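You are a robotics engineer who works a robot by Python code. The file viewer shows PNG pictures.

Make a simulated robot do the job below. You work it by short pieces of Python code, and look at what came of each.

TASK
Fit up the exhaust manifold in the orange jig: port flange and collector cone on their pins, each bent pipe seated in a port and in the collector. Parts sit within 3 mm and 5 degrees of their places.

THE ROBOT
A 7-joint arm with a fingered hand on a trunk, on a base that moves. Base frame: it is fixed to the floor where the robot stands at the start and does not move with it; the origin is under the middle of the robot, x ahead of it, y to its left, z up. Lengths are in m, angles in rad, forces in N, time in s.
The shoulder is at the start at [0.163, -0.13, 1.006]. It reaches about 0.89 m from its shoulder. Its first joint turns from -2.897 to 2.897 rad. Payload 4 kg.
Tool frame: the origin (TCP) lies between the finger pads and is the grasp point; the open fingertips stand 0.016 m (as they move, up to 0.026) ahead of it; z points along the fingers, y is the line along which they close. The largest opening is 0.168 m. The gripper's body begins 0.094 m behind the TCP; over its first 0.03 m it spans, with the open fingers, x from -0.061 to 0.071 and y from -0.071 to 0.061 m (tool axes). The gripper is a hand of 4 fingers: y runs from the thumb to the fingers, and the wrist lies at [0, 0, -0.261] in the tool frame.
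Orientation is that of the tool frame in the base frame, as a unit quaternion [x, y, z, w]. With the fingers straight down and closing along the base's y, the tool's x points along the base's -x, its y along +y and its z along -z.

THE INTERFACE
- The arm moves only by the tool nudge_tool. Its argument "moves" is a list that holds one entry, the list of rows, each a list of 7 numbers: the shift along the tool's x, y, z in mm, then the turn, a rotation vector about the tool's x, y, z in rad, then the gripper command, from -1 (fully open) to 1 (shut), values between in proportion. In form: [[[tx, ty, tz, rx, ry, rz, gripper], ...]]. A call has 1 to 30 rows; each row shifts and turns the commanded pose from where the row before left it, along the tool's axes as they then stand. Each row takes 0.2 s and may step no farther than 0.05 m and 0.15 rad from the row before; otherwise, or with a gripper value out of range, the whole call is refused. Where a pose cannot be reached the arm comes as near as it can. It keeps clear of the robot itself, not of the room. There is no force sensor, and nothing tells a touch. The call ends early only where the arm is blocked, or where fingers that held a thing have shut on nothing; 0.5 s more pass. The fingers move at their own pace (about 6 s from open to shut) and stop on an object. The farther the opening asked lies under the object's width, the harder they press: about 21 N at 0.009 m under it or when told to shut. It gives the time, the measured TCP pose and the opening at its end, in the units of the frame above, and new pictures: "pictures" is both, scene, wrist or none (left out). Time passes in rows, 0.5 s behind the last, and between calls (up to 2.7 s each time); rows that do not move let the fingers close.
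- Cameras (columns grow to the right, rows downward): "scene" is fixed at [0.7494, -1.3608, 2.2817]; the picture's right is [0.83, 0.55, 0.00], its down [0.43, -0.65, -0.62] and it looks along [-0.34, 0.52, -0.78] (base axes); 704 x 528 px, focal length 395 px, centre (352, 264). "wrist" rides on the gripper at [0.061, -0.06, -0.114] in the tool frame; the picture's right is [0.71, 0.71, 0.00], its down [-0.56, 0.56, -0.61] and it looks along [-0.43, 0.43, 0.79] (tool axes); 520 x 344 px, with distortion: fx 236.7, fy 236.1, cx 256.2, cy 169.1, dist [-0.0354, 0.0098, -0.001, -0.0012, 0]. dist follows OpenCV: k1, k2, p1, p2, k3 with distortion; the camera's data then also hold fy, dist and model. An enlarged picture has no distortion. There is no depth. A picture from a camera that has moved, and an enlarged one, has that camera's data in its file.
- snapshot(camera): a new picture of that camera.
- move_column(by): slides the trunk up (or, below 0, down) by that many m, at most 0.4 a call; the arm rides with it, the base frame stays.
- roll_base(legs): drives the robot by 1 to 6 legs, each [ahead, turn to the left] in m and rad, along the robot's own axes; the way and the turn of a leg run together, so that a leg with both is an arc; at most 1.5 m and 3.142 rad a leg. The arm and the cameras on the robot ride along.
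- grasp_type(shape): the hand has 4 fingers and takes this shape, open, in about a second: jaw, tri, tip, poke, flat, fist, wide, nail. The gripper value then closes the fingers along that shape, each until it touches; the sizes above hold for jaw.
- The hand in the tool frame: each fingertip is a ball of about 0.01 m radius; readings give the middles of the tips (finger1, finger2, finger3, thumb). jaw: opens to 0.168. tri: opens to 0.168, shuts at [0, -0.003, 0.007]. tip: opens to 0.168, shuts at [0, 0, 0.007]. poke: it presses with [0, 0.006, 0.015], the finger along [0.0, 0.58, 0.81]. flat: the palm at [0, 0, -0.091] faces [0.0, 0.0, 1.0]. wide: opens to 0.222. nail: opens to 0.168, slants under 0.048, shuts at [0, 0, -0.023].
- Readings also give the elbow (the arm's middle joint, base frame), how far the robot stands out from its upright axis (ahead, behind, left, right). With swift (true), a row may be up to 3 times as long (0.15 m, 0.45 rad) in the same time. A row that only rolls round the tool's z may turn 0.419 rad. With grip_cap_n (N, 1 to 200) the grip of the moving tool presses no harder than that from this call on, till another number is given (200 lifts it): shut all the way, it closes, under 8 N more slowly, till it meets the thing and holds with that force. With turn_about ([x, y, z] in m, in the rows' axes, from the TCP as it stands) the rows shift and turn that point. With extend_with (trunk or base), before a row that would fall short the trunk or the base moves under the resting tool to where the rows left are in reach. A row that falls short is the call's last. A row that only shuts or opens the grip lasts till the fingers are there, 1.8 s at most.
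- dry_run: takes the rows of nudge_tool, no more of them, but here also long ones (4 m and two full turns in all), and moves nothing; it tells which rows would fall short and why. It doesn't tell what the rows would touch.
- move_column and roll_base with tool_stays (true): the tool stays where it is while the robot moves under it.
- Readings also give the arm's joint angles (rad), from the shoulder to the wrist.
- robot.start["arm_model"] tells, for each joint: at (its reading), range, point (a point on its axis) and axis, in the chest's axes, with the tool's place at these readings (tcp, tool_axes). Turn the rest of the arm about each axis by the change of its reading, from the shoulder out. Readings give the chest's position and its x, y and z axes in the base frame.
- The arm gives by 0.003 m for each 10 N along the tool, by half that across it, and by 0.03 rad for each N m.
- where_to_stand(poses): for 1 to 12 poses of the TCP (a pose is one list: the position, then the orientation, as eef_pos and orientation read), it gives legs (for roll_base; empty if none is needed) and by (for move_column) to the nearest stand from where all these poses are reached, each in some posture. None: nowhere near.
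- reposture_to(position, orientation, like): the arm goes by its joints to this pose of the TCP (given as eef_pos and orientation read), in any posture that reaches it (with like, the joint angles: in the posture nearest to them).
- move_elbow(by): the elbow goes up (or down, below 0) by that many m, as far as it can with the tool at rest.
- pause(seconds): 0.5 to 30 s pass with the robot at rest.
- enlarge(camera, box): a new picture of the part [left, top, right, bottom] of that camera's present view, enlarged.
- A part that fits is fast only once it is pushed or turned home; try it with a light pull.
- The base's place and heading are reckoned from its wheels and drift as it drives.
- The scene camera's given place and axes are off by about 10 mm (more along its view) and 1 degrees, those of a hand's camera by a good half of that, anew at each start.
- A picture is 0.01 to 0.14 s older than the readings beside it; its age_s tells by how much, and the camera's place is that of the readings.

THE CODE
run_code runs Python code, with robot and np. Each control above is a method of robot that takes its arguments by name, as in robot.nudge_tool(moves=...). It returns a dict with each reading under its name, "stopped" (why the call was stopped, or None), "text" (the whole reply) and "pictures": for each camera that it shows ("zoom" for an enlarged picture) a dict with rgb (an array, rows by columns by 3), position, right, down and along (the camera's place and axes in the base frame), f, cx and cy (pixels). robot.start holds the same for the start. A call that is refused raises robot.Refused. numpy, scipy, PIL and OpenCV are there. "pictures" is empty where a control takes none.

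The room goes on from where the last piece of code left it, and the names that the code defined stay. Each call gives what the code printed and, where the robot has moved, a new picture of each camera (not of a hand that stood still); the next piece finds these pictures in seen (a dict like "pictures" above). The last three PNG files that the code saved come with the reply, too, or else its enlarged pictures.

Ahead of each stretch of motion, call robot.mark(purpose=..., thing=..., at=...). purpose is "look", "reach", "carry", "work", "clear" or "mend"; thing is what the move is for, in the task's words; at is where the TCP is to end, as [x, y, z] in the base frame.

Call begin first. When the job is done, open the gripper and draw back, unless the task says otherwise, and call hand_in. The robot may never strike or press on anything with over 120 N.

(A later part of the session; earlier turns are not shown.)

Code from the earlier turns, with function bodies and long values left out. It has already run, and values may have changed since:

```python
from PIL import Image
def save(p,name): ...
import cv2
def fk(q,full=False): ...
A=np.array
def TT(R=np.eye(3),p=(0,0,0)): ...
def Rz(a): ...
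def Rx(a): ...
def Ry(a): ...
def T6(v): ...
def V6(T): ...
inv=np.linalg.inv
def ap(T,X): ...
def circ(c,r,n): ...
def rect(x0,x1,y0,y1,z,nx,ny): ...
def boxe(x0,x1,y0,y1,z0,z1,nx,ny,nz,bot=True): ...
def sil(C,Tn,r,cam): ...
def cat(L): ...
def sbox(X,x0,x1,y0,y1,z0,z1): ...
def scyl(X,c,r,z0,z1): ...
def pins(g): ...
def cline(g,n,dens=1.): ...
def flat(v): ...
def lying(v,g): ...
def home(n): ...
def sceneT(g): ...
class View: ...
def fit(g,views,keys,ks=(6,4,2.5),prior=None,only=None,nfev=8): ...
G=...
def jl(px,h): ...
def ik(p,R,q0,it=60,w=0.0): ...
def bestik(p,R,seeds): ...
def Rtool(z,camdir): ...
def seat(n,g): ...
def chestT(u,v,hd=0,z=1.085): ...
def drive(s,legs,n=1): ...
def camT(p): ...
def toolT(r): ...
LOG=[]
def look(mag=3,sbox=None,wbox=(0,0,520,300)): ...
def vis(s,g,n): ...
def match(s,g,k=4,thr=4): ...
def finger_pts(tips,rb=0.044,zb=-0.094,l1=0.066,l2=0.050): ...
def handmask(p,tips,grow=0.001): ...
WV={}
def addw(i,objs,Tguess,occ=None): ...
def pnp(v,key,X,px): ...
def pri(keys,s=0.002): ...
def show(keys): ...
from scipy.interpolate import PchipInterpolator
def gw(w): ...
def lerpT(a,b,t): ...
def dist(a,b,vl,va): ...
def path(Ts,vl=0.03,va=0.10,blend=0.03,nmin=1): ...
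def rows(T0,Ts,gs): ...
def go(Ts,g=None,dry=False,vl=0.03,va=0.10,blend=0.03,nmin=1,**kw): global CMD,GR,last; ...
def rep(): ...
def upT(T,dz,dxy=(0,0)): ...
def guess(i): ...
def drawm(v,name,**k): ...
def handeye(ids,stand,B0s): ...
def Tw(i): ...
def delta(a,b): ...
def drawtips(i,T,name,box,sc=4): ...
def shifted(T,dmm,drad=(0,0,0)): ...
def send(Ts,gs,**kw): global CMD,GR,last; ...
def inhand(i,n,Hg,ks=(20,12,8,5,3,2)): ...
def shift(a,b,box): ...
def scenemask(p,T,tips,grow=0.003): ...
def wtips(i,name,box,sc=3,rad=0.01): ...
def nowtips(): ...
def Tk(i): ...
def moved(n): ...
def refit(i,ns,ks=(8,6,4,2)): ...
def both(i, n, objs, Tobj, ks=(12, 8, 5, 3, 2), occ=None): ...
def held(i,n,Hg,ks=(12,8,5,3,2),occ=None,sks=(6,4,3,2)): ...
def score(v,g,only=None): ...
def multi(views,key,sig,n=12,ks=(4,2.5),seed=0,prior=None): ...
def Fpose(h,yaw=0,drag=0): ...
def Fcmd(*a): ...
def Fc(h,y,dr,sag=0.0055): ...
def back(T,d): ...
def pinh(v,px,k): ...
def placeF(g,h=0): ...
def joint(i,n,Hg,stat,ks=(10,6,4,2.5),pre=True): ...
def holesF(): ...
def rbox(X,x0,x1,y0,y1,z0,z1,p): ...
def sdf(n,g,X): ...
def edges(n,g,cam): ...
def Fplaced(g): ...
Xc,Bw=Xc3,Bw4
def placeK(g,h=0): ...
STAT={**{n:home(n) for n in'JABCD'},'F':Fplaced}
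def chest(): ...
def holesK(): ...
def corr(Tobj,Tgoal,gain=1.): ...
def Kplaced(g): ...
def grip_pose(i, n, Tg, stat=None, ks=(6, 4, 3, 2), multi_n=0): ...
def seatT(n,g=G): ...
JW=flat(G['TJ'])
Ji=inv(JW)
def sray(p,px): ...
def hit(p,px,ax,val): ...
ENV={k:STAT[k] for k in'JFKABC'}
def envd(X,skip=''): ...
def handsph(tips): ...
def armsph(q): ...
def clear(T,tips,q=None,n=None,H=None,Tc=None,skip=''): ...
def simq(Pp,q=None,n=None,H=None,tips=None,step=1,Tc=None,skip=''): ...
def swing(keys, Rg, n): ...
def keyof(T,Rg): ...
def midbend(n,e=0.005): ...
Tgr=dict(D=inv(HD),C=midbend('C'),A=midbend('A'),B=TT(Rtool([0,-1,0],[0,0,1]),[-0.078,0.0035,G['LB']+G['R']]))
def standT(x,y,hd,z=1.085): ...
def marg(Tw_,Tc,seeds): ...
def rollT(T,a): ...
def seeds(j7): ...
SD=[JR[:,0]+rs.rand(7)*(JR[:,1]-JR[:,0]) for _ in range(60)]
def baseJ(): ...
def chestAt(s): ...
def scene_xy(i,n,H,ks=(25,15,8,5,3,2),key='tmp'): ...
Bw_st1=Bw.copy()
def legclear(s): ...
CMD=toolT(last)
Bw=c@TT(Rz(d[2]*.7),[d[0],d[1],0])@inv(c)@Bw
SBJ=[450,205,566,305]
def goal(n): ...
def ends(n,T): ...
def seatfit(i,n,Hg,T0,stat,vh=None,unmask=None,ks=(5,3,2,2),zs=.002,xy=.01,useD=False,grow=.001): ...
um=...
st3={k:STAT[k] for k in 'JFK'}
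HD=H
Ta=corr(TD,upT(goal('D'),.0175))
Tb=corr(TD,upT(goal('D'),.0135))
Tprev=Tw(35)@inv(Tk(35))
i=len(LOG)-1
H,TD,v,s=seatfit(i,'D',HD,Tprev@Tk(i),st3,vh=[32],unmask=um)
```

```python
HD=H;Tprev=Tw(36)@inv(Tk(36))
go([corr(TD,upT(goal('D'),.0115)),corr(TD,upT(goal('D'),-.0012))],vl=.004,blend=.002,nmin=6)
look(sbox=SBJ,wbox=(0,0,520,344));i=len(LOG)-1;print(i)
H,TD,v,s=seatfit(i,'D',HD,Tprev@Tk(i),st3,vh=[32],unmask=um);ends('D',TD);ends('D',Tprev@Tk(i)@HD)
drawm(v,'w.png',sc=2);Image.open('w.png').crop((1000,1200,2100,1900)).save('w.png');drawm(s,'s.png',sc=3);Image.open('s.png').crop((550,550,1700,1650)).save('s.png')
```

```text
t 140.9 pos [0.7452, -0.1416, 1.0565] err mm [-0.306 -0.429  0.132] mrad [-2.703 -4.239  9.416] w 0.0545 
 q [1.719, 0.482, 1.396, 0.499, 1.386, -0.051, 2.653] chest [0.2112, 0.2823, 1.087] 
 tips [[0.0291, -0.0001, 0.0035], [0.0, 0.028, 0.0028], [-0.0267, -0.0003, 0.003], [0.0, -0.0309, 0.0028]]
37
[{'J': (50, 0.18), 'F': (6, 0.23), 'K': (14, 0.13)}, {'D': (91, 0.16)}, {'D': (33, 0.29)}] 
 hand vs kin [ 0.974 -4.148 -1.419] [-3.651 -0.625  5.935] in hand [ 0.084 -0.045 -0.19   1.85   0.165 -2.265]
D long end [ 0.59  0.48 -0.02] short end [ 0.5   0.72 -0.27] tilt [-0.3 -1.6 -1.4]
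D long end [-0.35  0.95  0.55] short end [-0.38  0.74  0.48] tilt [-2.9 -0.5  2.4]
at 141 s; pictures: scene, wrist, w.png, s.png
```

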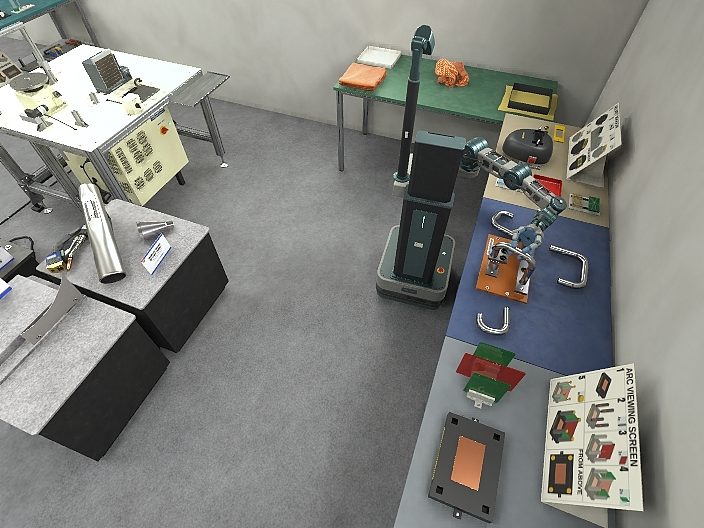

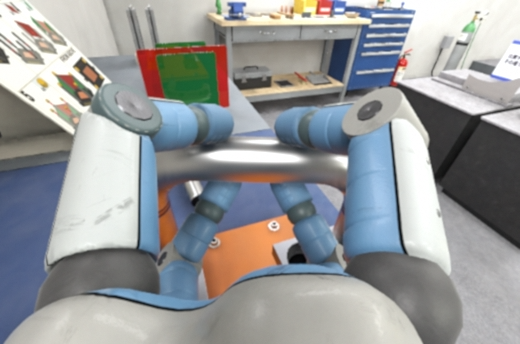

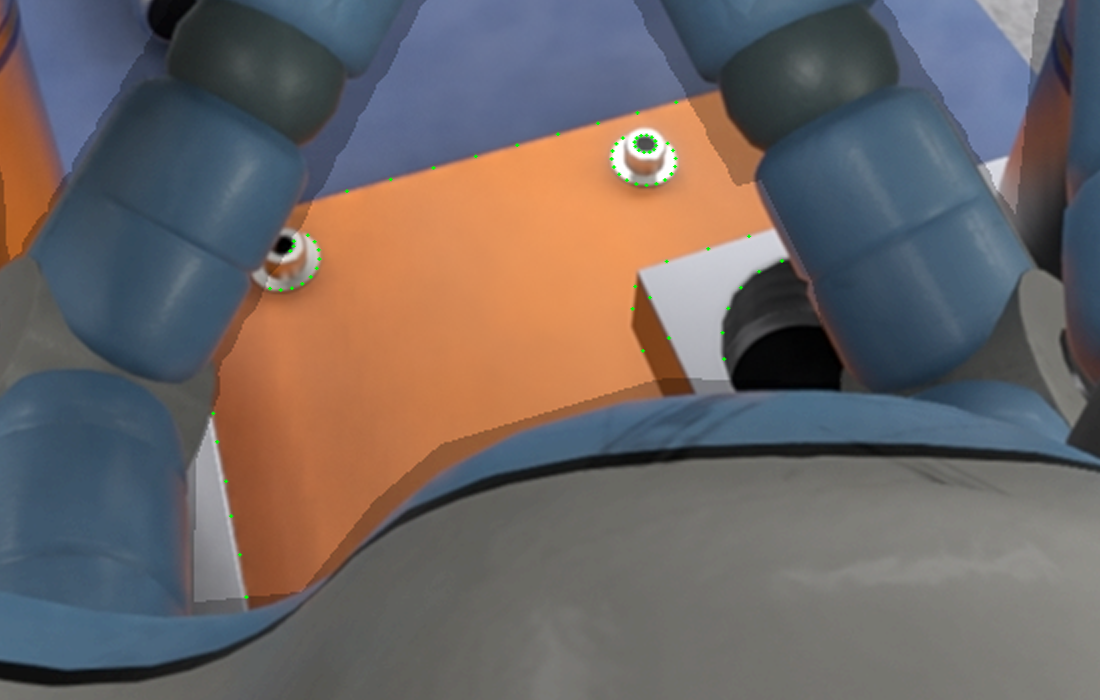

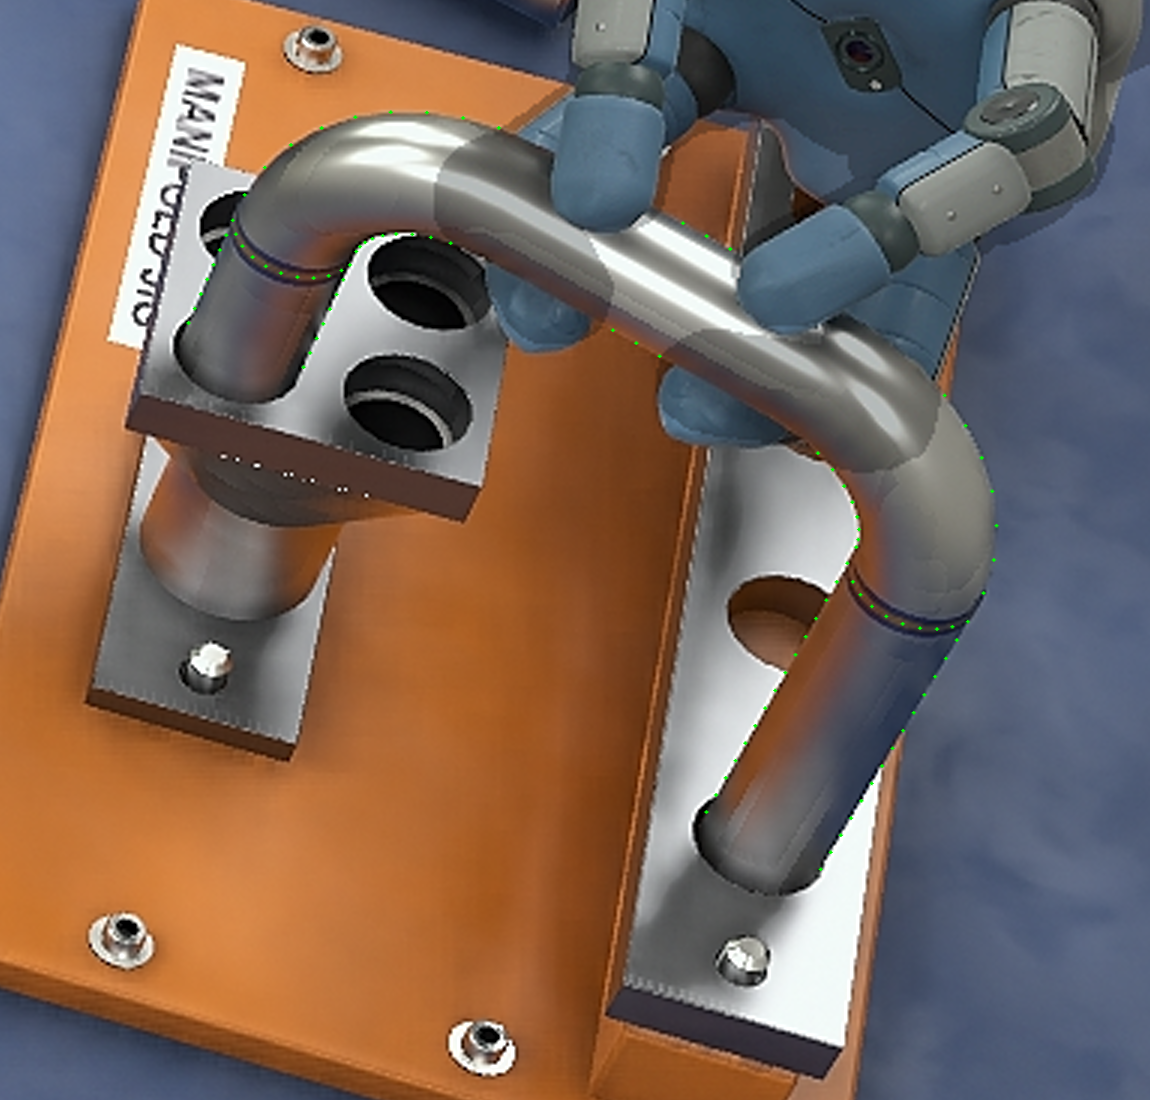

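```python
for j,d in enumerate(LOG):
    r=d['r'];t=A(r['fingertips'])*1000
    print(j,r['t'],r['shape'],r['width'],'r',np.hypot(t[:,0],t[:,1]).round(1),'z',t[:,2].round(1),'side',A([t[0,1],t[1,0],t[2,1],t[3,0]]).round(1),'tcp',(ap(Ji@Bw_st1,A(r['eef_pos']))*1000).round(0))
```

```text
0 5.1 jaw 0.1681 r [92.7 92.4 93.  93.1] z [7.6 7.2 7.3 7.2] side [ 0.1  0.   0.4 -0.4] tcp [ -54. -279.  267.]
1 7.6 jaw 0.1047 r [60.8 61.2 61.1 61.7] z [6.6 7.9 7.2 6.7] side [-0.3 -0.5  0.1  0.4] tcp [ 61.  10. 166.]
2 10.1 jaw 0.1047 r [60.8 61.2 61.1 61.7] z [6.6 7.9 7.2 6.7] side [-0.3 -0.5  0.1  0.4] tcp [170. 276.  77.]
3 11.6 jaw 0.1043 r [60.8 61.2 61.1 61.7] z [6.6 7.9 7.2 6.7] side [-0.3 -0.5  0.1  0.4] tcp [169. 271.  20.]
4 14.4 jaw 0.0734 r [44.8 44.7 43.6 43.5] z [5.3 5.7 6.5 5.8] side [ 0.3 -0.1 -0.4 -0.1] tcp [171. 274.  19.]
5 16.0 jaw 0.045 r [14.4 15.8 13.2 13.1] z [6.3 6.3 6.5 6.5] side [-1.3 -0.8 -1.3 -0.5] tcp [171. 273.  40.]
6 22.1 tip 0.1211 r [124.6  69.  123.8  68.6] z [-12.3   6.4 -13.1   7.8] side [-0.4  0.2  0.6 -0.2] tcp [135. 274.  37.]
7 25.2 tip 0.1041 r [117.4  63.1 115.   59.9] z [-7.3  7.  -4.6  6.4] side [-0.2 -0.1 -0.2  0.1] tcp [136. 274.  21.]
8 27.0 tip 0.0555 r [123.2  13.2 124.8  11.3] z [-13.9   6.9 -13.3   6.9] side [ 0.7 -0.5  1.  -0.2] tcp [137. 274.  38.]
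9 35.8 jaw 0.058 r [39.2 37.5 38.4 38.9] z [7.4 7.2 7.1 6.7] side [-0.4  0.1  1.  -0.9] tcp [170. 275.  39.]
10 37.6 jaw 0.0506 r [32.5 27.2 30.7 27.6] z [4.8 4.3 5.1 4.4] side [ 0.3  0.   0.1 -0.3] tcp [171. 274.  19.]
11 38.2 jaw 0.0508 r [32.7 27.2 31.4 27.6] z [5.1 4.3 5.  4.4] side [-0.5  0.   0.  -0.3] tcp [171. 273.  19.]
12 39.2 jaw 0.0435 r [25.1 16.2 25.  23.6] z [3.7 0.7 3.7 0.7] side [ 0.   0.1 -0.4  0.4] tcp [172. 274.  30.]
13 51.5 jaw 0.0575 r [38.  38.4 37.9 38.3] z [7.6 5.6 5.7 6.9] side [0.1 0.2 0.4 0.6] tcp [ 35. 275.  36.]
14 54.3 jaw 0.0399 r [31.5 28.3 31.2 22.4] z [5.6 5.  6.5 6.2] side [ 0.   0.3 -0.1  0.4] tcp [ 36. 274.  19.]
15 55.7 jaw 0.0399 r [31.5 28.3 31.2 22.9] z [5.6 5.  6.5 5.6] side [ 0.   0.3 -0.1  0.2] tcp [ 33. 272.  29.]
16 57.9 jaw 0.0398 r [31.5 28.3 31.2 22.5] z [5.6 5.  6.5 6.3] side [ 0.   0.3 -0.1 -0.3] tcp [-152.  343.   56.]
17 61.9 jaw 0.1018 r [60.3 59.3 60.  60.3] z [7.  6.7 7.2 7.4] side [ 0.5 -0.7 -0.1 -0.3] tcp [-15. 326.  56.]
18 65.2 jaw 0.0699 r [41.8 42.  41.7 42.6] z [5.9 5.9 5.5 5. ] side [ 0.2 -0.3 -0.3 -0.1] tcp [-19. 327.  22.]
19 67.3 jaw 0.0698 r [41.8 42.  41.7 42.6] z [5.9 5.9 5.5 5. ] side [ 0.2 -0.3 -0.3 -0.1] tcp [-19. 327.  43.]
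20 71.4 jaw 0.0696 r [41.8 42.  41.7 42.6] z [5.9 5.9 5.5 5. ] side [ 0.2 -0.3 -0.3 -0.1] tcp [-2.  5. 70.]
21 72.9 jaw 0.0694 r [41.8 42.  41.7 42.6] z [5.9 5.9 5.5 5. ] side [ 0.2 -0.3 -0.3 -0.1] tcp [ 1.  4. 58.]
22 74.6 jaw 0.0679 r [41.8 41.1 40.1 41.3] z [5.9 5.8 5.2 5.8] side [ 0.2 -0.9 -0.2  0. ] tcp [ 1.  4. 41.]
23 78.9 jaw 0.1033 r [60.8 60.4 62.  60.2] z [6.7 6.2 6.  6.2] side [ 0.   0.  -0.6  1.1] tcp [ 266. -118.  130.]
24 84.1 jaw 0.0728 r [44.7 43.7 43.9 44.8] z [7.  6.5 5.9 5.8] side [-0.2  0.1 -0.6 -0.6] tcp [ 267. -120.  104.]
25 89.5 jaw 0.0728 r [44.7 43.7 43.9 44.8] z [6.1 6.5 5.9 5.8] side [-0.3  0.1 -0.6 -0.6] tcp [-126.  -29.  123.]
26 91.0 jaw 0.0728 r [44.7 43.7 43.9 44.8] z [6.1 6.5 5.9 5.8] side [-0.3  0.1 -0.6 -0.6] tcp [-124.  -30.  108.]
27 92.3 jaw 0.0725 r [44.7 43.7 43.9 44.1] z [6.1 6.5 5.9 5.9] side [-0.3  0.1 -0.6  0. ] tcp [-126.  -30.   99.]
28 97.4 jaw 0.0671 r [42.  42.  42.5 42.8] z [6.1 7.  6.9 6. ] side [0.8 0.3 0.2 0.3] tcp [ 232. -244.   58.]
29 99.2 jaw 0.056 r [29.1 28.  26.7 31.6] z [3.5 2.8 3.  2.4] side [-0.1  0.  -0.3  0.1] tcp [ 234. -240.   17.]
30 100.5 jaw 0.0554 r [29.1 28.  26.7 31.6] z [3.5 2.8 3.  2.4] side [-0.1  0.  -0.3  0.1] tcp [ 234. -241.   24.]
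31 101.8 jaw 0.0554 r [29.1 28.  26.7 31.6] z [3.5 2.8 3.  2.4] side [-0.1  0.  -0.3  0.1] tcp [ 232. -242.   38.]
32 108.1 jaw 0.054 r [29.1 28.  26.7 31.1] z [3.5 2.8 3.  4.1] side [-0.1  0.  -0.3 -0.1] tcp [209. -19. 365.]
33 124.0 jaw 0.0545 r [29.1 28.  26.7 31.1] z [3.5 2.8 3.  4.1] side [-0.1  0.  -0.3 -0.1] tcp [209.  -6. 365.]
34 133.6 jaw 0.0536 r [29.1 28.  26.7 31.1] z [3.5 2.8 3.  4.1] side [-0.1  0.  -0.3 -0.1] tcp [206. -16. 365.]
35 137.7 jaw 0.0545 r [29.1 28.  26.7 30.9] z [3.5 2.8 3.  2.8] side [-0.1  0.  -0.3  0. ] tcp [-78. -89. 220.]
36 139.0 jaw 0.0545 r [29.1 28.  26.7 30.9] z [3.5 2.8 3.  2.8] side [-0.1  0.  -0.3  0. ] tcp [-76. -85. 215.]
37 140.9 jaw 0.0545 r [29.1 28.  26.7 30.9] z [3.5 2.8 3.  2.8] side [-0.1  0.  -0.3  0. ] tcp [-76. -84. 199.]
at 141 s; pictures: none, as the robot has not moved
```

```python
def setBw(ids,yawgain=.7):
    global Bw
    D_=A([np.r_[delta(Tk(j),Tw(j))] for j in ids]).mean(0);c=TT(p=Tk(ids[-1])[:3,3]);Bw=c@TT(Rz(D_[5]/1000*yawgain),[D_[0]/1000,D_[1]/1000,0])@inv(c)@Bw;print('Bw moved',D_,baseJ())
setBw([35,36,37])
Dplaced=goal('D');STAT['D']=lambda g:Dplaced;ENV['D']=STAT['D']
Tg_={'C':rollT(midbend('C'),-np.pi/2),'A':rollT(midbend('A'),np.pi/2),'B':rollT(Tgr['B'],np.pi/2)}
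for n in 'CAB': print(n,keyof(inv(Bw)@home(n)(G)@Tg_[n],Tg_[n][:3,:3]),keyof(inv(Bw)@goal(n)@Tg_[n],Tg_[n][:3,:3]))
b0=baseJ()
for legs in([[-.31,0.03],[.05,-.78]],[[-.325,0.08],[.03,-.8]]):
    S_=drive(b0,legs,8);Tc3=chestAt(S_[-1]);print(legs,S_[-1],ap(Ji@Bw@Tc3,A([.06,0,0])),A([legclear(s_) for s_ in S_]))
    for n in 'CAB':
        for nm,T in(('pick',home(n)(G)@Tg_[n]),('place',goal(n)@Tg_[n])):
            res=[]
            for s_ in SD[:40]:
                m,q=marg(T,Tc3,[s_])
                if q is not None and not any(np.abs(q-b).max()<.3 for a_,b in res): res.append((m,q))
            for m,q in sorted(res,key=lambda a:-a[0])[:2]: print('  ',n,nm,round(m,3),q.round(2),ap(Ji@Bw@Tc3,fk(q,True)[2][[2,3,4]]).round(2).tolist())
```

```text
Bw moved [ 0.927 -3.474 -0.955 -4.229  0.013  6.792] [-0.514  0.437  1.653]
C (array([-0.041, -0.342,  0.278]), np.float64(-82.82662348482656), np.float64(0.0)) (array([-0.056,  0.225,  0.144]), np.float64(-81.23755808864087), np.float64(90.0))
A (array([-0.159,  0.253,  0.278]), np.float64(161.0202348744989), np.float64(0.0)) (array([-0.121,  0.272,  0.144]), np.float64(-66.34294126006812), np.float64(90.0))
B (array([0.259, 0.097, 0.278]), np.float64(-3.1370302350839268), np.float64(0.0)) (array([-0.226,  0.264,  0.197]), np.float64(-51.385613729545554), np.float64(90.0))
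[[-0.31, 0.03], [0.05, -0.78]] [-0.471  0.175  0.903] [-0.434  0.222  0.228] [0.023 0.023 0.023 0.023 0.023 0.024 0.026 0.038 0.031 0.03  0.036 0.047 0.057 0.064 0.069 0.07 ]
   C pick 0.779 [ 1.87 -0.    0.99  0.92 -0.    1.23  1.27] [[-0.34, 0.09, 0.23], [-0.2, -0.11, 0.34], [-0.08, -0.28, 0.3]]
   C pick 0.156 [ 1.35  0.7   1.38  0.19 -0.21  1.57  1.3 ] [[-0.28, 0.15, 0.23], [-0.17, -0.09, 0.24], [-0.09, -0.28, 0.28]]
   C place 0.148 [-1.12  2.19  1.33  0.89  1.32 -0.19  1.41] [[-0.51, 0.37, 0.23], [-0.25, 0.33, 0.25], [-0.06, 0.3, 0.16]]
   C place 0.028 [-1.3   2.33  1.71  0.06  1.3  -0.06  0.98] [[-0.53, 0.36, 0.23], [-0.28, 0.32, 0.16], [-0.07, 0.3, 0.15]]
   A pick 0.34 [-0.65  2.02  0.22  2.23 -0.    0.69  0.66] [[-0.43, 0.39, 0.23], [-0.35, 0.35, 0.48], [-0.2, 0.27, 0.34]]
   A pick 0.339 [ 2.23 -2.02  0.22  2.23 -0.    0.69  1.8 ] [[-0.39, 0.06, 0.23], [-0.32, 0.12, 0.48], [-0.2, 0.22, 0.34]]
   A place 0.16 [-1.25  2.2   1.09  1.46  1.31 -0.37 -1.42] [[-0.53, 0.36, 0.23], [-0.28, 0.35, 0.32], [-0.13, 0.34, 0.16]]
   A place 0.056 [ 1.45 -1.57  0.87  2.51  1.41  0.58 -0.5 ] [[-0.29, 0.14, 0.23], [-0.17, 0.33, 0.37], [-0.18, 0.31, 0.16]]
   B pick 0.582 [ 1.28 -0.25  1.16  0.62 -0.    1.37 -2.42] [[-0.28, 0.16, 0.23], [-0.03, 0.13, 0.3], [0.19, 0.11, 0.29]]
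   B pick 0.156 [ 0.78  0.43  1.38  0.19 -0.28  1.57 -2.33] [[-0.27, 0.24, 0.23], [-0.02, 0.16, 0.24], [0.18, 0.1, 0.28]]
   B place 0.181 [-1.16  2.18  0.68  2.16  1.29 -0.75 -1.19] [[-0.51, 0.37, 0.23], [-0.32, 0.35, 0.41], [-0.22, 0.34, 0.22]]
   B place 0.004 [-0.53  2.35  0.57  2.56 -1.29 -1.55  2.63] [[-0.41, 0.39, 0.23], [-0.31, 0.25, 0.43], [-0.28, 0.22, 0.22]]
[[-0.325, 0.08], [0.03, -0.8]] [-0.468  0.143  0.933] [-0.432  0.191  0.228] [0.022 0.022 0.022 0.023 0.024 0.026 0.029 0.042 0.036 0.038 0.046 0.06  0.073 0.083 0.089 0.092]
   C pick 0.892 [ 1.87 -0.    0.86  1.17 -0.    1.11  1.29] [[-0.33, 0.06, 0.23], [-0.2, -0.12, 0.37], [-0.08, -0.29, 0.31]]
   C pick 0.156 [ 1.14  0.97  1.38  0.19 -0.25  1.57  1.3 ] [[-0.27, 0.16, 0.23], [-0.17, -0.09, 0.24], [-0.09, -0.28, 0.28]]
   C place 0.083 [-1.07  2.1   1.29  1.01  1.38 -0.17  1.5 ] [[-0.5, 0.34, 0.23], [-0.24, 0.32, 0.27], [-0.06, 0.3, 0.15]]
   C place 0.063 [-1.31  2.29  1.7   0.1   1.38 -0.04  1.01] [[-0.54, 0.32, 0.23], [-0.28, 0.31, 0.16], [-0.07, 0.3, 0.15]]
   A pick 0.35 [-0.73  2.01  0.23  2.22 -0.    0.7   0.77] [[-0.45, 0.36, 0.23], [-0.36, 0.32, 0.48], [-0.2, 0.27, 0.34]]
   A pick 0.35 [ 2.15 -2.01  0.23  2.22 -0.    0.7   1.91] [[-0.37, 0.04, 0.23], [-0.31, 0.1, 0.48], [-0.19, 0.22, 0.34]]
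   A place 0.104 [-1.34  2.21  1.13  1.38  1.36 -0.28 -1.44] [[-0.54, 0.32, 0.23], [-0.29, 0.33, 0.31], [-0.13, 0.34, 0.16]]
   A place 0.07 [ 1.38 -1.54  0.86  2.5   1.4   0.66 -0.51] [[-0.28, 0.12, 0.23], [-0.18, 0.32, 0.37], [-0.19, 0.31, 0.16]]
   B pick 0.645 [ 1.33 -0.34  1.12  0.68 -0.    1.34 -2.36] [[-0.28, 0.13, 0.23], [-0.03, 0.11, 0.31], [0.19, 0.1, 0.3]]
   B pick 0.156 [ 0.69  0.54  1.38  0.19 -0.34  1.57 -2.25] [[-0.27, 0.23, 0.23], [-0.02, 0.15, 0.24], [0.18, 0.09, 0.28]]
   B place 0.124 [-1.37  2.23  0.73  2.07  1.34 -0.56 -1.2 ] [[-0.54, 0.31, 0.23], [-0.34, 0.33, 0.4], [-0.24, 0.34, 0.21]]
   B place 0.026 [-0.64  2.33  0.62  2.54 -1.42 -1.71  2.51] [[-0.43, 0.36, 0.23], [-0.3, 0.23, 0.42], [-0.28, 0.21, 0.21]]
at 141 s; pictures: none, as the robot has not moved
```

```python
Rg0=Rtool([0,-1,0],[0,0,1])
def mkT(x):
    return inv(Bw)@JW@TT(Rz(np.radians(x[3])+np.pi/2)@Rx(np.pi/2-np.radians(x[4]))@Rg0@Rz(np.radians(x[5])),x[:3])
def key2(T,roll=None):
    X=Ji@Bw@T
    if roll is None:
        z=X[:3,2];az=np.arctan2(z[1],z[0]);pt=np.arccos(-z[2]);Q=(Rz(az+np.pi/2)@Rx(np.pi/2-pt)@Rg0).T@X[:3,:3]
        return A([*X[:3,3],np.degrees(az),np.degrees(pt),np.degrees(np.arctan2(Q[1,0],Q[0,0]))])
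    w,az,pt=keyof(T,Rg0@Rz(np.radians(roll)));return A([*X[:3,3],az,pt,roll])
def flow(keys,T0=None,T1=None,vl=.03,va=.12,n=None,ramp=3):
    # keys: TCP xyz in the jig frame, azimuth, pitch, roll; the ends are made to meet T0 and T1 exactly
    K=A(keys,float);Ts=[mkT(k) for k in K];u=np.r_[0,np.cumsum([dist(a,b,vl,va)+.3 for a,b in zip(Ts,Ts[1:])])];u/=u[-1];f=PchipInterpolator(u,K)
    e0=V6(inv(Ts[0])@T0) if T0 is not None else np.zeros(6);e1=V6(inv(Ts[-1])@T1) if T1 is not None else np.zeros(6)
    F=lambda t:mkT(f(t))@T6(e0*(1-t)+e1*t);tt=np.linspace(0,1,200);D=[F(t) for t in tt];s=np.r_[0,np.cumsum([dist(a,b,vl,va)+1e-9 for a,b in zip(D,D[1:])])]
    n=n or int(np.ceil(s[-1]+ramp-1));w=np.minimum(np.minimum(np.arange(n)+1,n-np.arange(n))/ramp,1)
    return [F(np.interp(x,s,tt)) for x in np.cumsum(w)/w.sum()*s[-1]]
def steps(Pp,T0=None):
    R_=A(rows(CMD if T0 is None else T0,Pp,1.));print(len(Pp),'rows; max',np.linalg.norm(R_[:,:3],axis=1).max().round(1),np.linalg.norm(R_[:,3:6],axis=1).max().round(3))
def tipsr(r,z=.0065): r=np.broadcast_to(r,4);return [[r[0],0,z],[0,r[1],z],[-r[2],0,z],[0,-r[3],z]]
kc=key2(CMD);kb=key2(back(CMD,.036));print(kc,kb)
PR=[CMD,CMD]+flow([kc,kb,[-.048,-.022,.245,-106,76,-18],[-.06,-.03,.30,-96,48,-55]],CMD,vl=.02);steps(PR)
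q=simq(PR[:7],tips=tipsr(.042));q=simq(PR[7:],q,tips=tipsr(.063))
legs=[[-.305,0.03],[.05,-.78]];S1=drive(b0,legs[:1],6);S2=drive(S1[-1],legs[1:],3)
for s_ in S1: T_=chestAt(s_)@inv(chestAt(b0))@PR[-1];q=simq([T_],q,tips=tipsr(.063),Tc=chestAt(s_))
for s_ in S2: q=simq([T_],q,tips=tipsr(.063),Tc=chestAt(s_))
Tc3=chestAt(S2[-1]);TpC=inv(Bw)@home('C')(G)@Tg_['C'];kp=key2(TpC,-90)
PC=flow([key2(T_),kp+[0,0,.12,-2,6,4],kp]);steps(PC,T_);qC=simq(PC,q,tips=tipsr(.063),Tc=Tc3,step=2)
kg=key2(inv(Bw)@goal('C')@Tg_['C']);print(kp,kg)
Pp=PR[4::3]+[PR[-1]]+[chest()@inv(chestAt(s_))@T_ for s_ in S2]+[chest()@inv(Tc3)@T for T in PC[4::4]+PC[-1:]]
print(len(Pp),robot.dry_run(moves=[rows(CMD,Pp,1.)])['text'])
```

```text
[  -0.07    -0.074    0.199 -110.927   89.283   -1.428] [  -0.057   -0.041    0.2   -110.927   89.283   -1.428]
17 rows; max 19.3 0.116
0 [-0.07  -0.074  0.199] [ 1.75  0.44  1.4   0.48  1.4  -0.04  2.64] 0.0 hand:D 2 arm:left 80
1 [-0.07  -0.074  0.199] [ 1.75  0.44  1.4   0.48  1.4  -0.04  2.64] 0.0 hand:D 2 arm:left 80
2 [-0.068 -0.068  0.199] [ 1.73  0.45  1.4   0.49  1.41 -0.04  2.65] 0.0 hand:D 2 arm:left 80
3 [-0.063 -0.056  0.199] [ 1.7   0.46  1.4   0.49  1.43 -0.03  2.65] 0.0 hand:D 7 arm:left 80
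4 [-0.056 -0.038  0.2  ] [ 1.67  0.47  1.39  0.5   1.45 -0.02  2.65] 0.0 hand:D 20 arm:left 80
5 [-0.051 -0.029  0.215] [1.57 0.57 1.28 0.59 1.4  0.03 2.55] 0.0 hand:D 24 arm:left 80
6 [-0.049 -0.025  0.229] [1.52 0.64 1.18 0.67 1.34 0.09 2.43] 0.0 hand:D 29 arm:left 81
0 [-0.048 -0.022  0.241] [1.5  0.67 1.09 0.72 1.29 0.16 2.31] 0.0 hand:D 34 arm:left 82
1 [-0.048 -0.022  0.251] [1.5  0.69 1.01 0.76 1.25 0.23 2.19] 0.0 hand:D 39 arm:left 82
2 [-0.048 -0.022  0.261] [1.52 0.68 0.94 0.79 1.21 0.3  2.07] 0.0 hand:D 46 arm:left 81
3 [-0.049 -0.022  0.269] [1.55 0.66 0.88 0.8  1.18 0.38 1.94] 0.0 hand:D 54 arm:left 81
4 [-0.05  -0.023  0.278] [1.59 0.63 0.83 0.81 1.17 0.46 1.8 ] 0.0 hand:D 61 arm:left 80
5 [-0.051 -0.024  0.285] [1.65 0.58 0.79 0.8  1.16 0.54 1.67] 0.0 hand:D 66 arm:left 80
6 [-0.053 -0.025  0.291] [1.72 0.51 0.76 0.77 1.17 0.63 1.52] 0.0 hand:D 69 arm:left 80
7 [-0.056 -0.027  0.296] [1.82 0.41 0.74 0.74 1.2  0.71 1.37] 0.0 hand:D 72 arm:left 82
8 [-0.059 -0.029  0.299] [1.91 0.31 0.73 0.7  1.24 0.77 1.25] 0.0 hand:D 72 arm:table 82
9 [-0.06 -0.03  0.3 ] [1.97 0.24 0.74 0.67 1.27 0.79 1.18] 0.0 hand:D 73 arm:table 82
0 [-0.053 -0.078  0.3  ] [1.91 0.32 0.71 0.71 1.23 0.79 1.2 ] 0.0 hand:D 41 arm:left 76
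0 [-0.047 -0.127  0.3  ] [1.91 0.32 0.71 0.71 1.23 0.79 1.2 ] 0.0 hand:D 29 arm:left 72
0 [-0.039 -0.175  0.3  ] [1.91 0.32 0.71 0.71 1.23 0.79 1.2 ] 0.0 hand:D 44 arm:table 80
0 [-0.032 -0.223  0.3  ] [1.91 0.32 0.71 0.71 1.23 0.79 1.2 ] 0.0 hand:D 61 arm:table 80
0 [-0.024 -0.272  0.3  ] [1.91 0.32 0.71 0.71 1.23 0.79 1.2 ] 0.0 hand:D 91 arm:table 80
0 [-0.017 -0.32   0.3  ] [1.91 0.32 0.71 0.71 1.23 0.79 1.2 ] 0.0 hand:board 118 arm:table 80
0 [-0.017 -0.32   0.3  ] [1.61 0.43 0.67 0.78 1.12 0.79 1.25] 0.0 hand:board 118 arm:table 80
0 [-0.017 -0.32   0.3  ] [1.31 0.55 0.62 0.88 1.01 0.77 1.32] 0.0 hand:board 118 arm:table 80
0 [-0.017 -0.32   0.3  ] [1.02 0.64 0.55 1.01 0.9  0.75 1.38] 0.0 hand:board 118 arm:table 80
15 rows; max 29.4 0.118
0 [-0.018 -0.321  0.297] [1.04 0.63 0.55 0.99 0.9  0.78 1.34] 0.0 hand:board 118 arm:table 80
2 [-0.023 -0.326  0.28 ] [1.18 0.52 0.58 0.9  0.9  0.96 1.16] 0.0 hand:board 122 arm:table 80
4 [-0.03  -0.332  0.253] [1.45 0.24 0.65 0.79 1.   1.16 0.9 ] 0.0 hand:plates 104 arm:K 57
6 [-0.036 -0.337  0.217] [1.59 0.15 0.68 0.82 0.8  1.31 0.91] 0.0187 hand:plates 91 arm:K 65
8 [-0.04  -0.341  0.165] [1.77 0.01 0.81 0.75 0.61 1.42 0.91] 0.007 hand:plates 85 arm:table 80
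10 [-0.041 -0.342  0.106] [1.73 0.07 1.06 0.5  0.76 1.52 0.63] 0.0 hand:C 64 arm:D 59
12 [-0.041 -0.342  0.047] [1.71 0.1  1.27 0.3  0.83 1.56 0.51] 0.0 hand:C 15 arm:D 11
14 [-0.041 -0.342  0.017] [1.71 0.11 1.38 0.19 0.84 1.57 0.48] 0.0 hand:table 1 arm:D -10
[ -0.041  -0.342   0.017 -82.827   0.    -90.   ] [ -0.016  -0.033   0.144 -81.238  90.    -90.   ]
13 every row is in reach
fingertips at the last pose, as now bent (base frame): [[0.914, 0.323, 0.873], [0.893, 0.288, 0.872], [0.86, 0.308, 0.872], [0.877, 0.345, 0.872]]
at 141 s; pictures: scene, wrist
```

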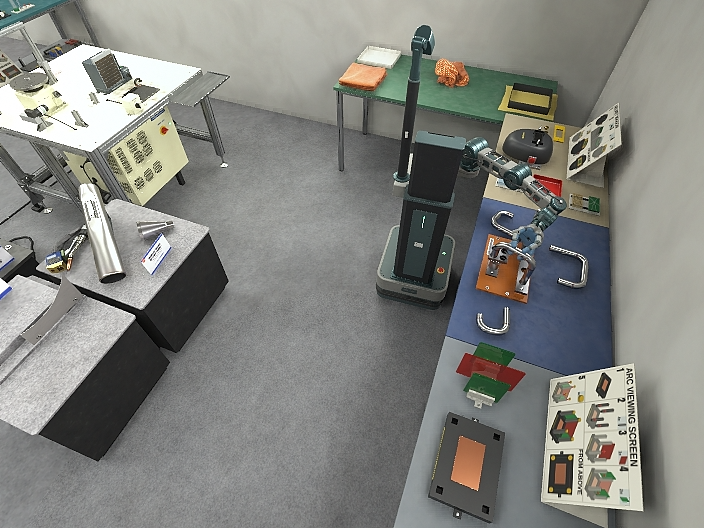

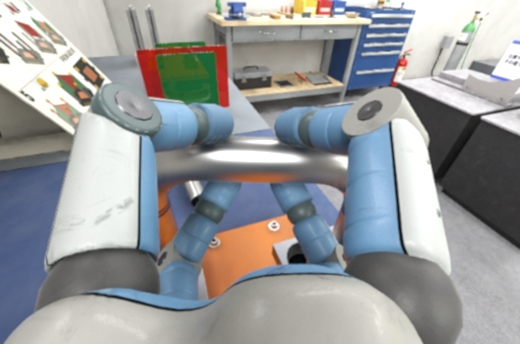

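```python
PR=[CMD,CMD]+flow([kc,kb,[-.048,-.022,.25,-96,76,-10],[-.06,-.03,.30,-62,45,-35]],CMD,vl=.02);steps(PR)
q=simq(PR[:7],tips=tipsr(.042),step=2);q=simq(PR[7:],q,tips=tipsr(.063),step=2)
for s_ in S1: T_=chestAt(s_)@inv(chestAt(b0))@PR[-1];q=simq([T_],q,tips=tipsr(.063),Tc=chestAt(s_))
for s_ in S2: q=simq([T_],q,tips=tipsr(.063),Tc=chestAt(s_))
kp2=kp+[0,0,0,28,0,28]
PC=flow([key2(T_),kp2+[0,0,.12,0,7,4],kp2]);steps(PC,T_);qC=simq(PC,q,tips=tipsr(.063),Tc=Tc3,step=2);print(*delta(PC[-1],TpC))
tC=tipsr([.025,.051,.015,.051]);HC=inv(Tg_['C'])
PC2=flow([kp2,kp2+[0,0.01,.06,0,0,0],[-.04,-.27,.235,-55,6,-62],[-.03,-.12,.295,-55,20,-62],[-.022,.0,.28,-65,50,-72],kg+[-.004,.035,.05,4,-6,4],kg+[-.003,.02,.02,0,0,0],kg+[0,0,.019,0,0,0]]);steps(PC2,PC[-1])
q=simq(PC2,qC,'C',HC,tC,Tc=Tc3,step=2,skip='C')
Pp=PR[4::5]+[PR[-1]]+[chest()@inv(chestAt(s_))@T_ for s_ in S2]+[chest()@inv(Tc3)@T for T in PC[4::5]+PC[-1:]+PC2[2::2]+[mkT(kg)]]
print(len(Pp),robot.dry_run(moves=[rows(CMD,Pp,1.)])['text'])
```

```text
18 rows; max 19.7 0.12
0 [-0.07  -0.074  0.199] [ 1.75  0.44  1.4   0.48  1.4  -0.04  2.64] 0.0 hand:D 2 arm:left 80
2 [-0.067 -0.068  0.199] [ 1.73  0.45  1.4   0.49  1.41 -0.04  2.65] 0.0 hand:D 2 arm:left 80
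4 [-0.056 -0.038  0.201] [ 1.65  0.49  1.38  0.51  1.44 -0.02  2.65] 0.0 hand:D 20 arm:left 80
6 [-0.049 -0.024  0.234] [1.3  0.94 1.1  0.8  1.16 0.03 2.54] 0.0 hand:D 27 arm:table 82
0 [-0.048 -0.022  0.247] [1.22 1.06 0.98 0.9  1.03 0.07 2.46] 0.0 hand:D 28 arm:table 82
2 [-0.048 -0.022  0.265] [1.16 1.21 0.79 1.04 0.78 0.18 2.29] 0.0 hand:D 34 arm:table 82
4 [-0.049 -0.023  0.281] [1.19 1.28 0.65 1.1  0.54 0.34 2.1 ] 0.0 hand:D 45 arm:table 82
6 [-0.052 -0.024  0.293] [1.28 1.3  0.57 1.09 0.33 0.52 1.94] 0.0 hand:D 56 arm:table 82
8 [-0.056 -0.028  0.299] [1.41 1.27 0.53 1.04 0.12 0.72 1.8 ] 0.0 hand:D 65 arm:table 82
10 [-0.06 -0.03  0.3 ] [1.48 1.24 0.53 1.01 0.01 0.82 1.75] 0.0 hand:D 67 arm:left 82
0 [-0.053 -0.078  0.3  ] [1.47 1.26 0.52 1.02 0.   0.82 1.75] 0.0 hand:D 43 arm:left 74
0 [-0.047 -0.127  0.3  ] [1.47 1.26 0.52 1.02 0.   0.82 1.75] 0.0 hand:D 30 arm:left 70
0 [-0.039 -0.175  0.3  ] [1.47 1.26 0.52 1.02 0.   0.82 1.75] 0.0 hand:D 47 arm:left 66
0 [-0.032 -0.223  0.3  ] [1.47 1.26 0.52 1.02 0.   0.82 1.75] 0.0 hand:D 71 arm:left 75
0 [-0.024 -0.272  0.3  ] [1.47 1.26 0.52 1.02 0.   0.82 1.75] 0.0 hand:D 100 arm:table 80
0 [-0.017 -0.32   0.3  ] [1.47 1.26 0.52 1.02 0.   0.82 1.75] 0.0 hand:board 132 arm:table 80
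0 [-0.017 -0.32   0.3  ] [ 1.3   1.22  0.48  1.07 -0.05  0.8   1.75] 0.0 hand:board 132 arm:table 80
0 [-0.017 -0.32   0.3  ] [ 1.12  1.19  0.43  1.15 -0.1   0.78  1.74] 0.0 hand:board 132 arm:table 80
0 [-0.017 -0.32   0.3  ] [ 0.93  1.18  0.37  1.24 -0.14  0.75  1.74] 0.0 hand:board 132 arm:table 80
14 rows; max 28.4 0.113
0 [-0.018 -0.321  0.295] [ 0.95  1.16  0.38  1.22 -0.15  0.79  1.72] 0.0 hand:plates 130 arm:table 80
2 [-0.024 -0.327  0.271] [ 1.07  1.04  0.47  1.09 -0.18  0.98  1.64] 0.0 hand:plates 120 arm:table 80
4 [-0.032 -0.333  0.235] [ 1.22  0.88  0.59  0.93 -0.22  1.19  1.55] 0.0 hand:plates 97 arm:table 80
6 [-0.039 -0.34   0.188] [ 1.37  0.69  0.76  0.77 -0.23  1.37  1.45] 0.0 hand:plates 90 arm:K 68
8 [-0.041 -0.342  0.131] [ 1.43  0.6   0.93  0.65 -0.16  1.45  1.33] 0.0 hand:plates 79 arm:K 59
10 [-0.041 -0.342  0.074] [ 1.44  0.57  1.08  0.57 -0.05  1.46  1.19] 0.0 hand:C 36 arm:D 57
12 [-0.041 -0.342  0.027] [ 1.45  0.55  1.17  0.56 -0.    1.41  1.14] 0.0 hand:C 5 arm:D 36
13 [-0.041 -0.342  0.017] [ 1.45  0.55  1.18  0.56 -0.    1.39  1.14] 0.0 hand:table 0 arm:D 32
[-0. -0.  0.] [ 0.  0. -0.]
28 rows; max 29.5 0.118
0 [-0.041 -0.341  0.027] [ 1.44  0.55  1.17  0.56 -0.    1.41  1.14] 0.0 hand:table 10 arm:D 36 pipe:table 10 self 200
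2 [-0.041 -0.332  0.076] [ 1.44  0.54  1.08  0.56 -0.    1.5   1.15] 0.0 hand:table 59 arm:D 55 pipe:table 58 self 194
4 [-0.041 -0.318  0.133] [ 1.49  0.49  0.92  0.66 -0.09  1.55  1.25] 0.0 hand:F 99 arm:K 55 pipe:F 61 self 191
6 [-0.041 -0.298  0.189] [ 1.62  0.31  0.71  0.83 -0.17  1.55  1.38] 0.0 hand:J 111 arm:K 69 pipe:D 76 self 192
8 [-0.04  -0.267  0.238] [ 1.58  0.33  0.52  0.97 -0.19  1.54  1.42] 0.0 hand:D 110 arm:K 64 pipe:D 54 self 192
10 [-0.037 -0.217  0.269] [ 1.3   0.64  0.35  1.12 -0.17  1.49  1.37] 0.0 hand:D 83 arm:K 79 pipe:D 35 self 196
12 [-0.033 -0.162  0.289] [ 1.07  0.84  0.18  1.3  -0.08  1.4   1.3 ] 0.0 hand:D 69 arm:table 80 pipe:D 45 self 203
14 [-0.029 -0.103  0.295] [ 0.87  0.98 -0.03  1.57  0.02  1.21  1.27] 0.0 hand:D 62 arm:table 80 pipe:D 39 self 216
16 [-0.025 -0.044  0.29 ] [ 0.62  1.06 -0.23  1.87  0.23  0.92  1.24] 0.0 hand:D 69 arm:table 80 pipe:D 33 self 234
18 [-0.022 -0.003  0.283] [ 0.36  1.05 -0.31  2.1   0.51  0.56  1.27] 0.0 hand:D 81 arm:table 80 pipe:D 44 self 251
20 [-0.021  0.001  0.266] [ 0.22  1.02 -0.23  2.28  0.72  0.18  1.41] 0.0 hand:D 76 arm:left 70 pipe:D 32 self 259
22 [-0.021  0.002  0.234] [ 0.11  0.98  0.06  2.41  1.01 -0.16  1.72] 0.0 hand:D 59 arm:left 57 pipe:D 17 self 259
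24 [-0.02   0.002  0.194] [ 0.04  0.97  0.56  2.34  1.39 -0.29  2.14] 0.0 hand:K 34 arm:left 49 pipe:D 18 self 257
26 [-0.018 -0.023  0.163] [-0.19  1.3   0.9   1.97  1.47 -0.35  2.06] 0.0001 hand:K 10 arm:A 78 pipe:K -3 self 256
27 [-0.016 -0.033  0.163] [-0.17  1.3   0.9   1.96  1.46 -0.37  2.05] 0.0 hand:K 12 arm:F 74 pipe:K -3 self 256
24 every row is in reach
fingertips at the last pose, as now bent (base frame): [[0.664, 0.536, 1.022], [0.645, 0.5, 1.021], [0.646, 0.501, 0.982], [0.665, 0.537, 0.979]]
at 141 s; pictures: scene, wrist
```

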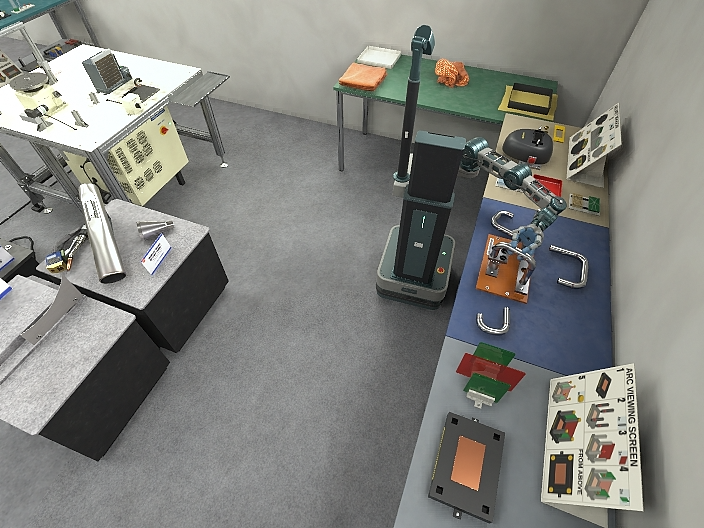

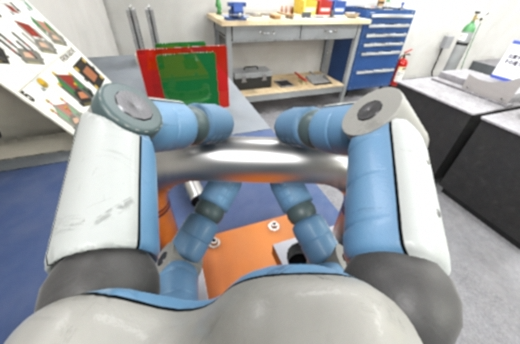

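```python
def rtouch(n,Tg,rad=.0063,z=.0035):
    out=[]
    for e in([1,0],[0,1],[-1,0],[0,-1]):
        rr=np.arange(.066,.004,-.0005);d=sdf(n,G,ap(Tg,np.c_[rr*e[0],rr*e[1],rr*0+z]));j=np.where(d<rad)[0];out.append(rr[j[0]] if len(j) else np.nan)
    return A(out)
def handclear(Tw_,tips,objs):
    c,r=handsph(tips);X=ap(Tw_,c);return {k:round(float((sdf(k,G,ap(inv(T),X))-r).min()*1000)) for k,T in objs.items()}
for n,roll in(('C',-np.pi/2),('A',np.pi/2)):
    objs={**{k:STAT[k](G) for k in 'JFKD'},**({'C':goal('C')} if n=='A' else {})}
    for e in(.005,0,-.003,-.005,-.008):
        Tg=rollT(midbend(n,e),roll);rt=rtouch(n,Tg);ro=np.nanmax(rtouch(n,Tg,.012,.0065))
        print(n,e,'touch',rt*1000,'open',round(ro*1000,1),handclear(goal(n)@Tg,tipsr(rt,.003),objs),handclear(upT(goal(n),.019)@Tg,tipsr(rt,.003),objs),[handclear(goal(n)@Tg,tipsr(r_),objs) for r_ in(ro-.01,ro)])
n='B';objs={**{k:STAT[k](G) for k in 'JFKD'},'C':goal('C'),'A':goal('A')}
for x in(-.065,-.078,-.092):
    Tg=Tg_['B'].copy();Tg[0,3]=x;print(x,rtouch(n,Tg),[handclear(goal(n)@Tg,tipsr(r_),objs) for r_ in(.029,.04)])
```

```text
C 0.005 touch [25. 51. 15. 51.] open 58.5 {'J': 32, 'F': 21, 'K': 10, 'D': 20} {'J': 41, 'F': 40, 'K': 10, 'D': 16} [{'J': 32, 'F': 24, 'K': -4, 'D': 18}, {'J': 32, 'F': 21, 'K': -7, 'D': 13}]
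C 0 touch [20. 46. 20. 46.] open 53.5 {'J': 30, 'F': 26, 'K': 10, 'D': 23} {'J': 44, 'F': 45, 'K': 10, 'D': 20} [{'J': 30, 'F': 29, 'K': 1, 'D': 21}, {'J': 30, 'F': 26, 'K': -2, 'D': 16}]
C -0.003 touch [17. 43. 23. 43.] open 50.5 {'J': 29, 'F': 29, 'K': 11, 'D': 25} {'J': 47, 'F': 48, 'K': 11, 'D': 22} [{'J': 29, 'F': 32, 'K': 5, 'D': 23}, {'J': 29, 'F': 29, 'K': 1, 'D': 18}]
C -0.005 touch [15.  40.5 25.  40.5] open 48.5 {'J': 29, 'F': 31, 'K': 11, 'D': 26} {'J': 48, 'F': 50, 'K': 11, 'D': 23} [{'J': 29, 'F': 34, 'K': 7, 'D': 25}, {'J': 29, 'F': 31, 'K': 3, 'D': 19}]
C -0.008 touch [12. 37. 28. 37.] open 45.5 {'J': 31, 'F': 35, 'K': 12, 'D': 29} {'J': 50, 'F': 54, 'K': 12, 'D': 26} [{'J': 31, 'F': 38, 'K': 10, 'D': 27}, {'J': 31, 'F': 34, 'K': 6, 'D': 21}]
A 0.005 touch [15. 51. 25. 51.] open 58.5 {'J': 21, 'F': 21, 'K': 23, 'D': 72, 'C': 35} {'J': 33, 'F': 40, 'K': 23, 'D': 71, 'C': 38} [{'J': 24, 'F': 24, 'K': 14, 'D': 71, 'C': 32}, {'J': 21, 'F': 21, 'K': 10, 'D': 65, 'C': 33}]
A 0 touch [20. 46. 20. 46.] open 53.5 {'J': 26, 'F': 26, 'K': 24, 'D': 77, 'C': 37} {'J': 38, 'F': 45, 'K': 24, 'D': 76, 'C': 38} [{'J': 28, 'F': 29, 'K': 16, 'D': 76, 'C': 34}, {'J': 26, 'F': 26, 'K': 15, 'D': 70, 'C': 35}]
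A -0.003 touch [23. 43. 17. 43.] open 50.5 {'J': 28, 'F': 29, 'K': 24, 'D': 80, 'C': 38} {'J': 42, 'F': 48, 'K': 24, 'D': 79, 'C': 38} [{'J': 31, 'F': 32, 'K': 19, 'D': 79, 'C': 35}, {'J': 28, 'F': 29, 'K': 16, 'D': 73, 'C': 36}]
A -0.005 touch [25.  40.5 15.  40.5] open 48.5 {'J': 29, 'F': 32, 'K': 25, 'D': 82, 'C': 39} {'J': 44, 'F': 51, 'K': 25, 'D': 81, 'C': 38} [{'J': 31, 'F': 34, 'K': 21, 'D': 81, 'C': 36}, {'J': 28, 'F': 31, 'K': 17, 'D': 75, 'C': 37}]
A -0.008 touch [28. 37. 12. 37.] open 45.5 {'J': 31, 'F': 35, 'K': 26, 'D': 85, 'C': 39} {'J': 47, 'F': 54, 'K': 26, 'D': 84, 'C': 38} [{'J': 33, 'F': 38, 'K': 24, 'D': 84, 'C': 36}, {'J': 30, 'F': 34, 'K': 19, 'D': 78, 'C': 37}]
-0.065 [0.028 0.066 0.028 0.028] [{'J': 78, 'F': 84, 'K': 43, 'D': 97, 'C': 70, 'A': 18}, {'J': 73, 'F': 80, 'K': 38, 'D': 94, 'C': 65, 'A': 13}]
-0.078 [0.028 0.028 0.028 0.028] [{'J': 78, 'F': 84, 'K': 38, 'D': 87, 'C': 64, 'A': 15}, {'J': 73, 'F': 80, 'K': 34, 'D': 82, 'C': 59, 'A': 10}]
-0.092 [0.028 0.028 0.028 0.028] [{'J': 78, 'F': 84, 'K': 30, 'D': 75, 'C': 57, 'A': 12}, {'J': 73, 'F': 80, 'K': 30, 'D': 69, 'C': 52, 'A': 7}]
at 141 s; pictures: none, as the robot has not moved
```

```python
def bendgrip(n,e=.005,ang=52,roll=-90):
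    t=np.radians(ang);return TT(Ry(-(t-np.pi/4))@Rg0@Rz(np.radians(roll)),[-.042+(.042+e)*np.cos(t),.0035,G['L'+n]+(.042+e)*np.sin(t)])
Tg_['C']=bendgrip('C');Tg_['A']=bendgrip('A',ang=45,roll=90)
objs={k:STAT[k](G) for k in 'JFKD'};print(rtouch('C',Tg_['C']),rtouch('C',Tg_['C'],.012,.0065),handclear(goal('C')@Tg_['C'],tipsr(.05),objs))
PR=[CMD]+flow([kc,kb,[-.048,-.022,.252,-96,76,-10],[-.065,-.035,.305,-62,45,-35]],CMD,vl=.02);steps(PR)
gs=[gw(.066)]*5+[gw(.088)]*(len(PR)-5)
x=robot.dry_run(moves=[rows(CMD,PR,gs)]);print(x['text'])
if 'every row' in x['text']:
    robot.mark(purpose='clear',thing='bent pipe (outer right)',at=[float(a_) for a_ in PR[-1][:3,3]])
    send(PR,gs)
    look(sbox=SBJ,wbox=(0,0,520,344));i=len(LOG)-1;print(i)
    G['tmp']=np.zeros(6);s=View(LOG[i]['s'],sceneT,{'D':lambda g:Dplaced@T6(g['tmp'])},scenemask(LOG[i]['s'],Tk(i),LOG[i]['r']['fingertips']),occ=st3,sig=.3)
    fit(G,[s],['tmp'],ks=(12,8,5,3,2),prior=lambda g:g['tmp'][:3]/[.002,.002,.0003]);ends('D',Dplaced@T6(G['tmp']));print(s.stat(G));drawm(s,'s.png',sc=2);save(LOG[i]['w'],'w.png')
```

```text
[0.015 0.041 0.025 0.04 ] [0.02  0.05  0.03  0.048] {'J': 33, 'F': 28, 'K': 5, 'D': 15}
17 rows; max 19.7 0.12
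every row is in reach
fingertips at the last pose, as now bent (base frame): [[0.753, -0.123, 1.179], [0.72, -0.118, 1.155], [0.736, -0.086, 1.14], [0.77, -0.088, 1.162]]
t 145.6 pos [0.7417, -0.1021, 1.1606] err mm [-1.392 -0.589 -1.527] mrad [ 1.242 -0.932  0.693] w 0.0876 
 q [1.408, 1.351, 0.618, 0.84, -0.031, 0.897, 1.752] chest [0.2101, 0.2819, 1.0845] 
 tips [[0.0527, -0.001, 0.0067], [-0.0001, 0.0533, 0.0071], [-0.0538, -0.0003, 0.0066], [-0.0002, -0.0537, 0.0072]]
38
D long end [0.42 1.43 0.02] short end [ 0.4   0.85 -0.04] tilt [ 2.9 -0.4  2.7]
{'D': (115, 0.15)}
at 146 s; pictures: scene, wrist, s.png, w.png
```

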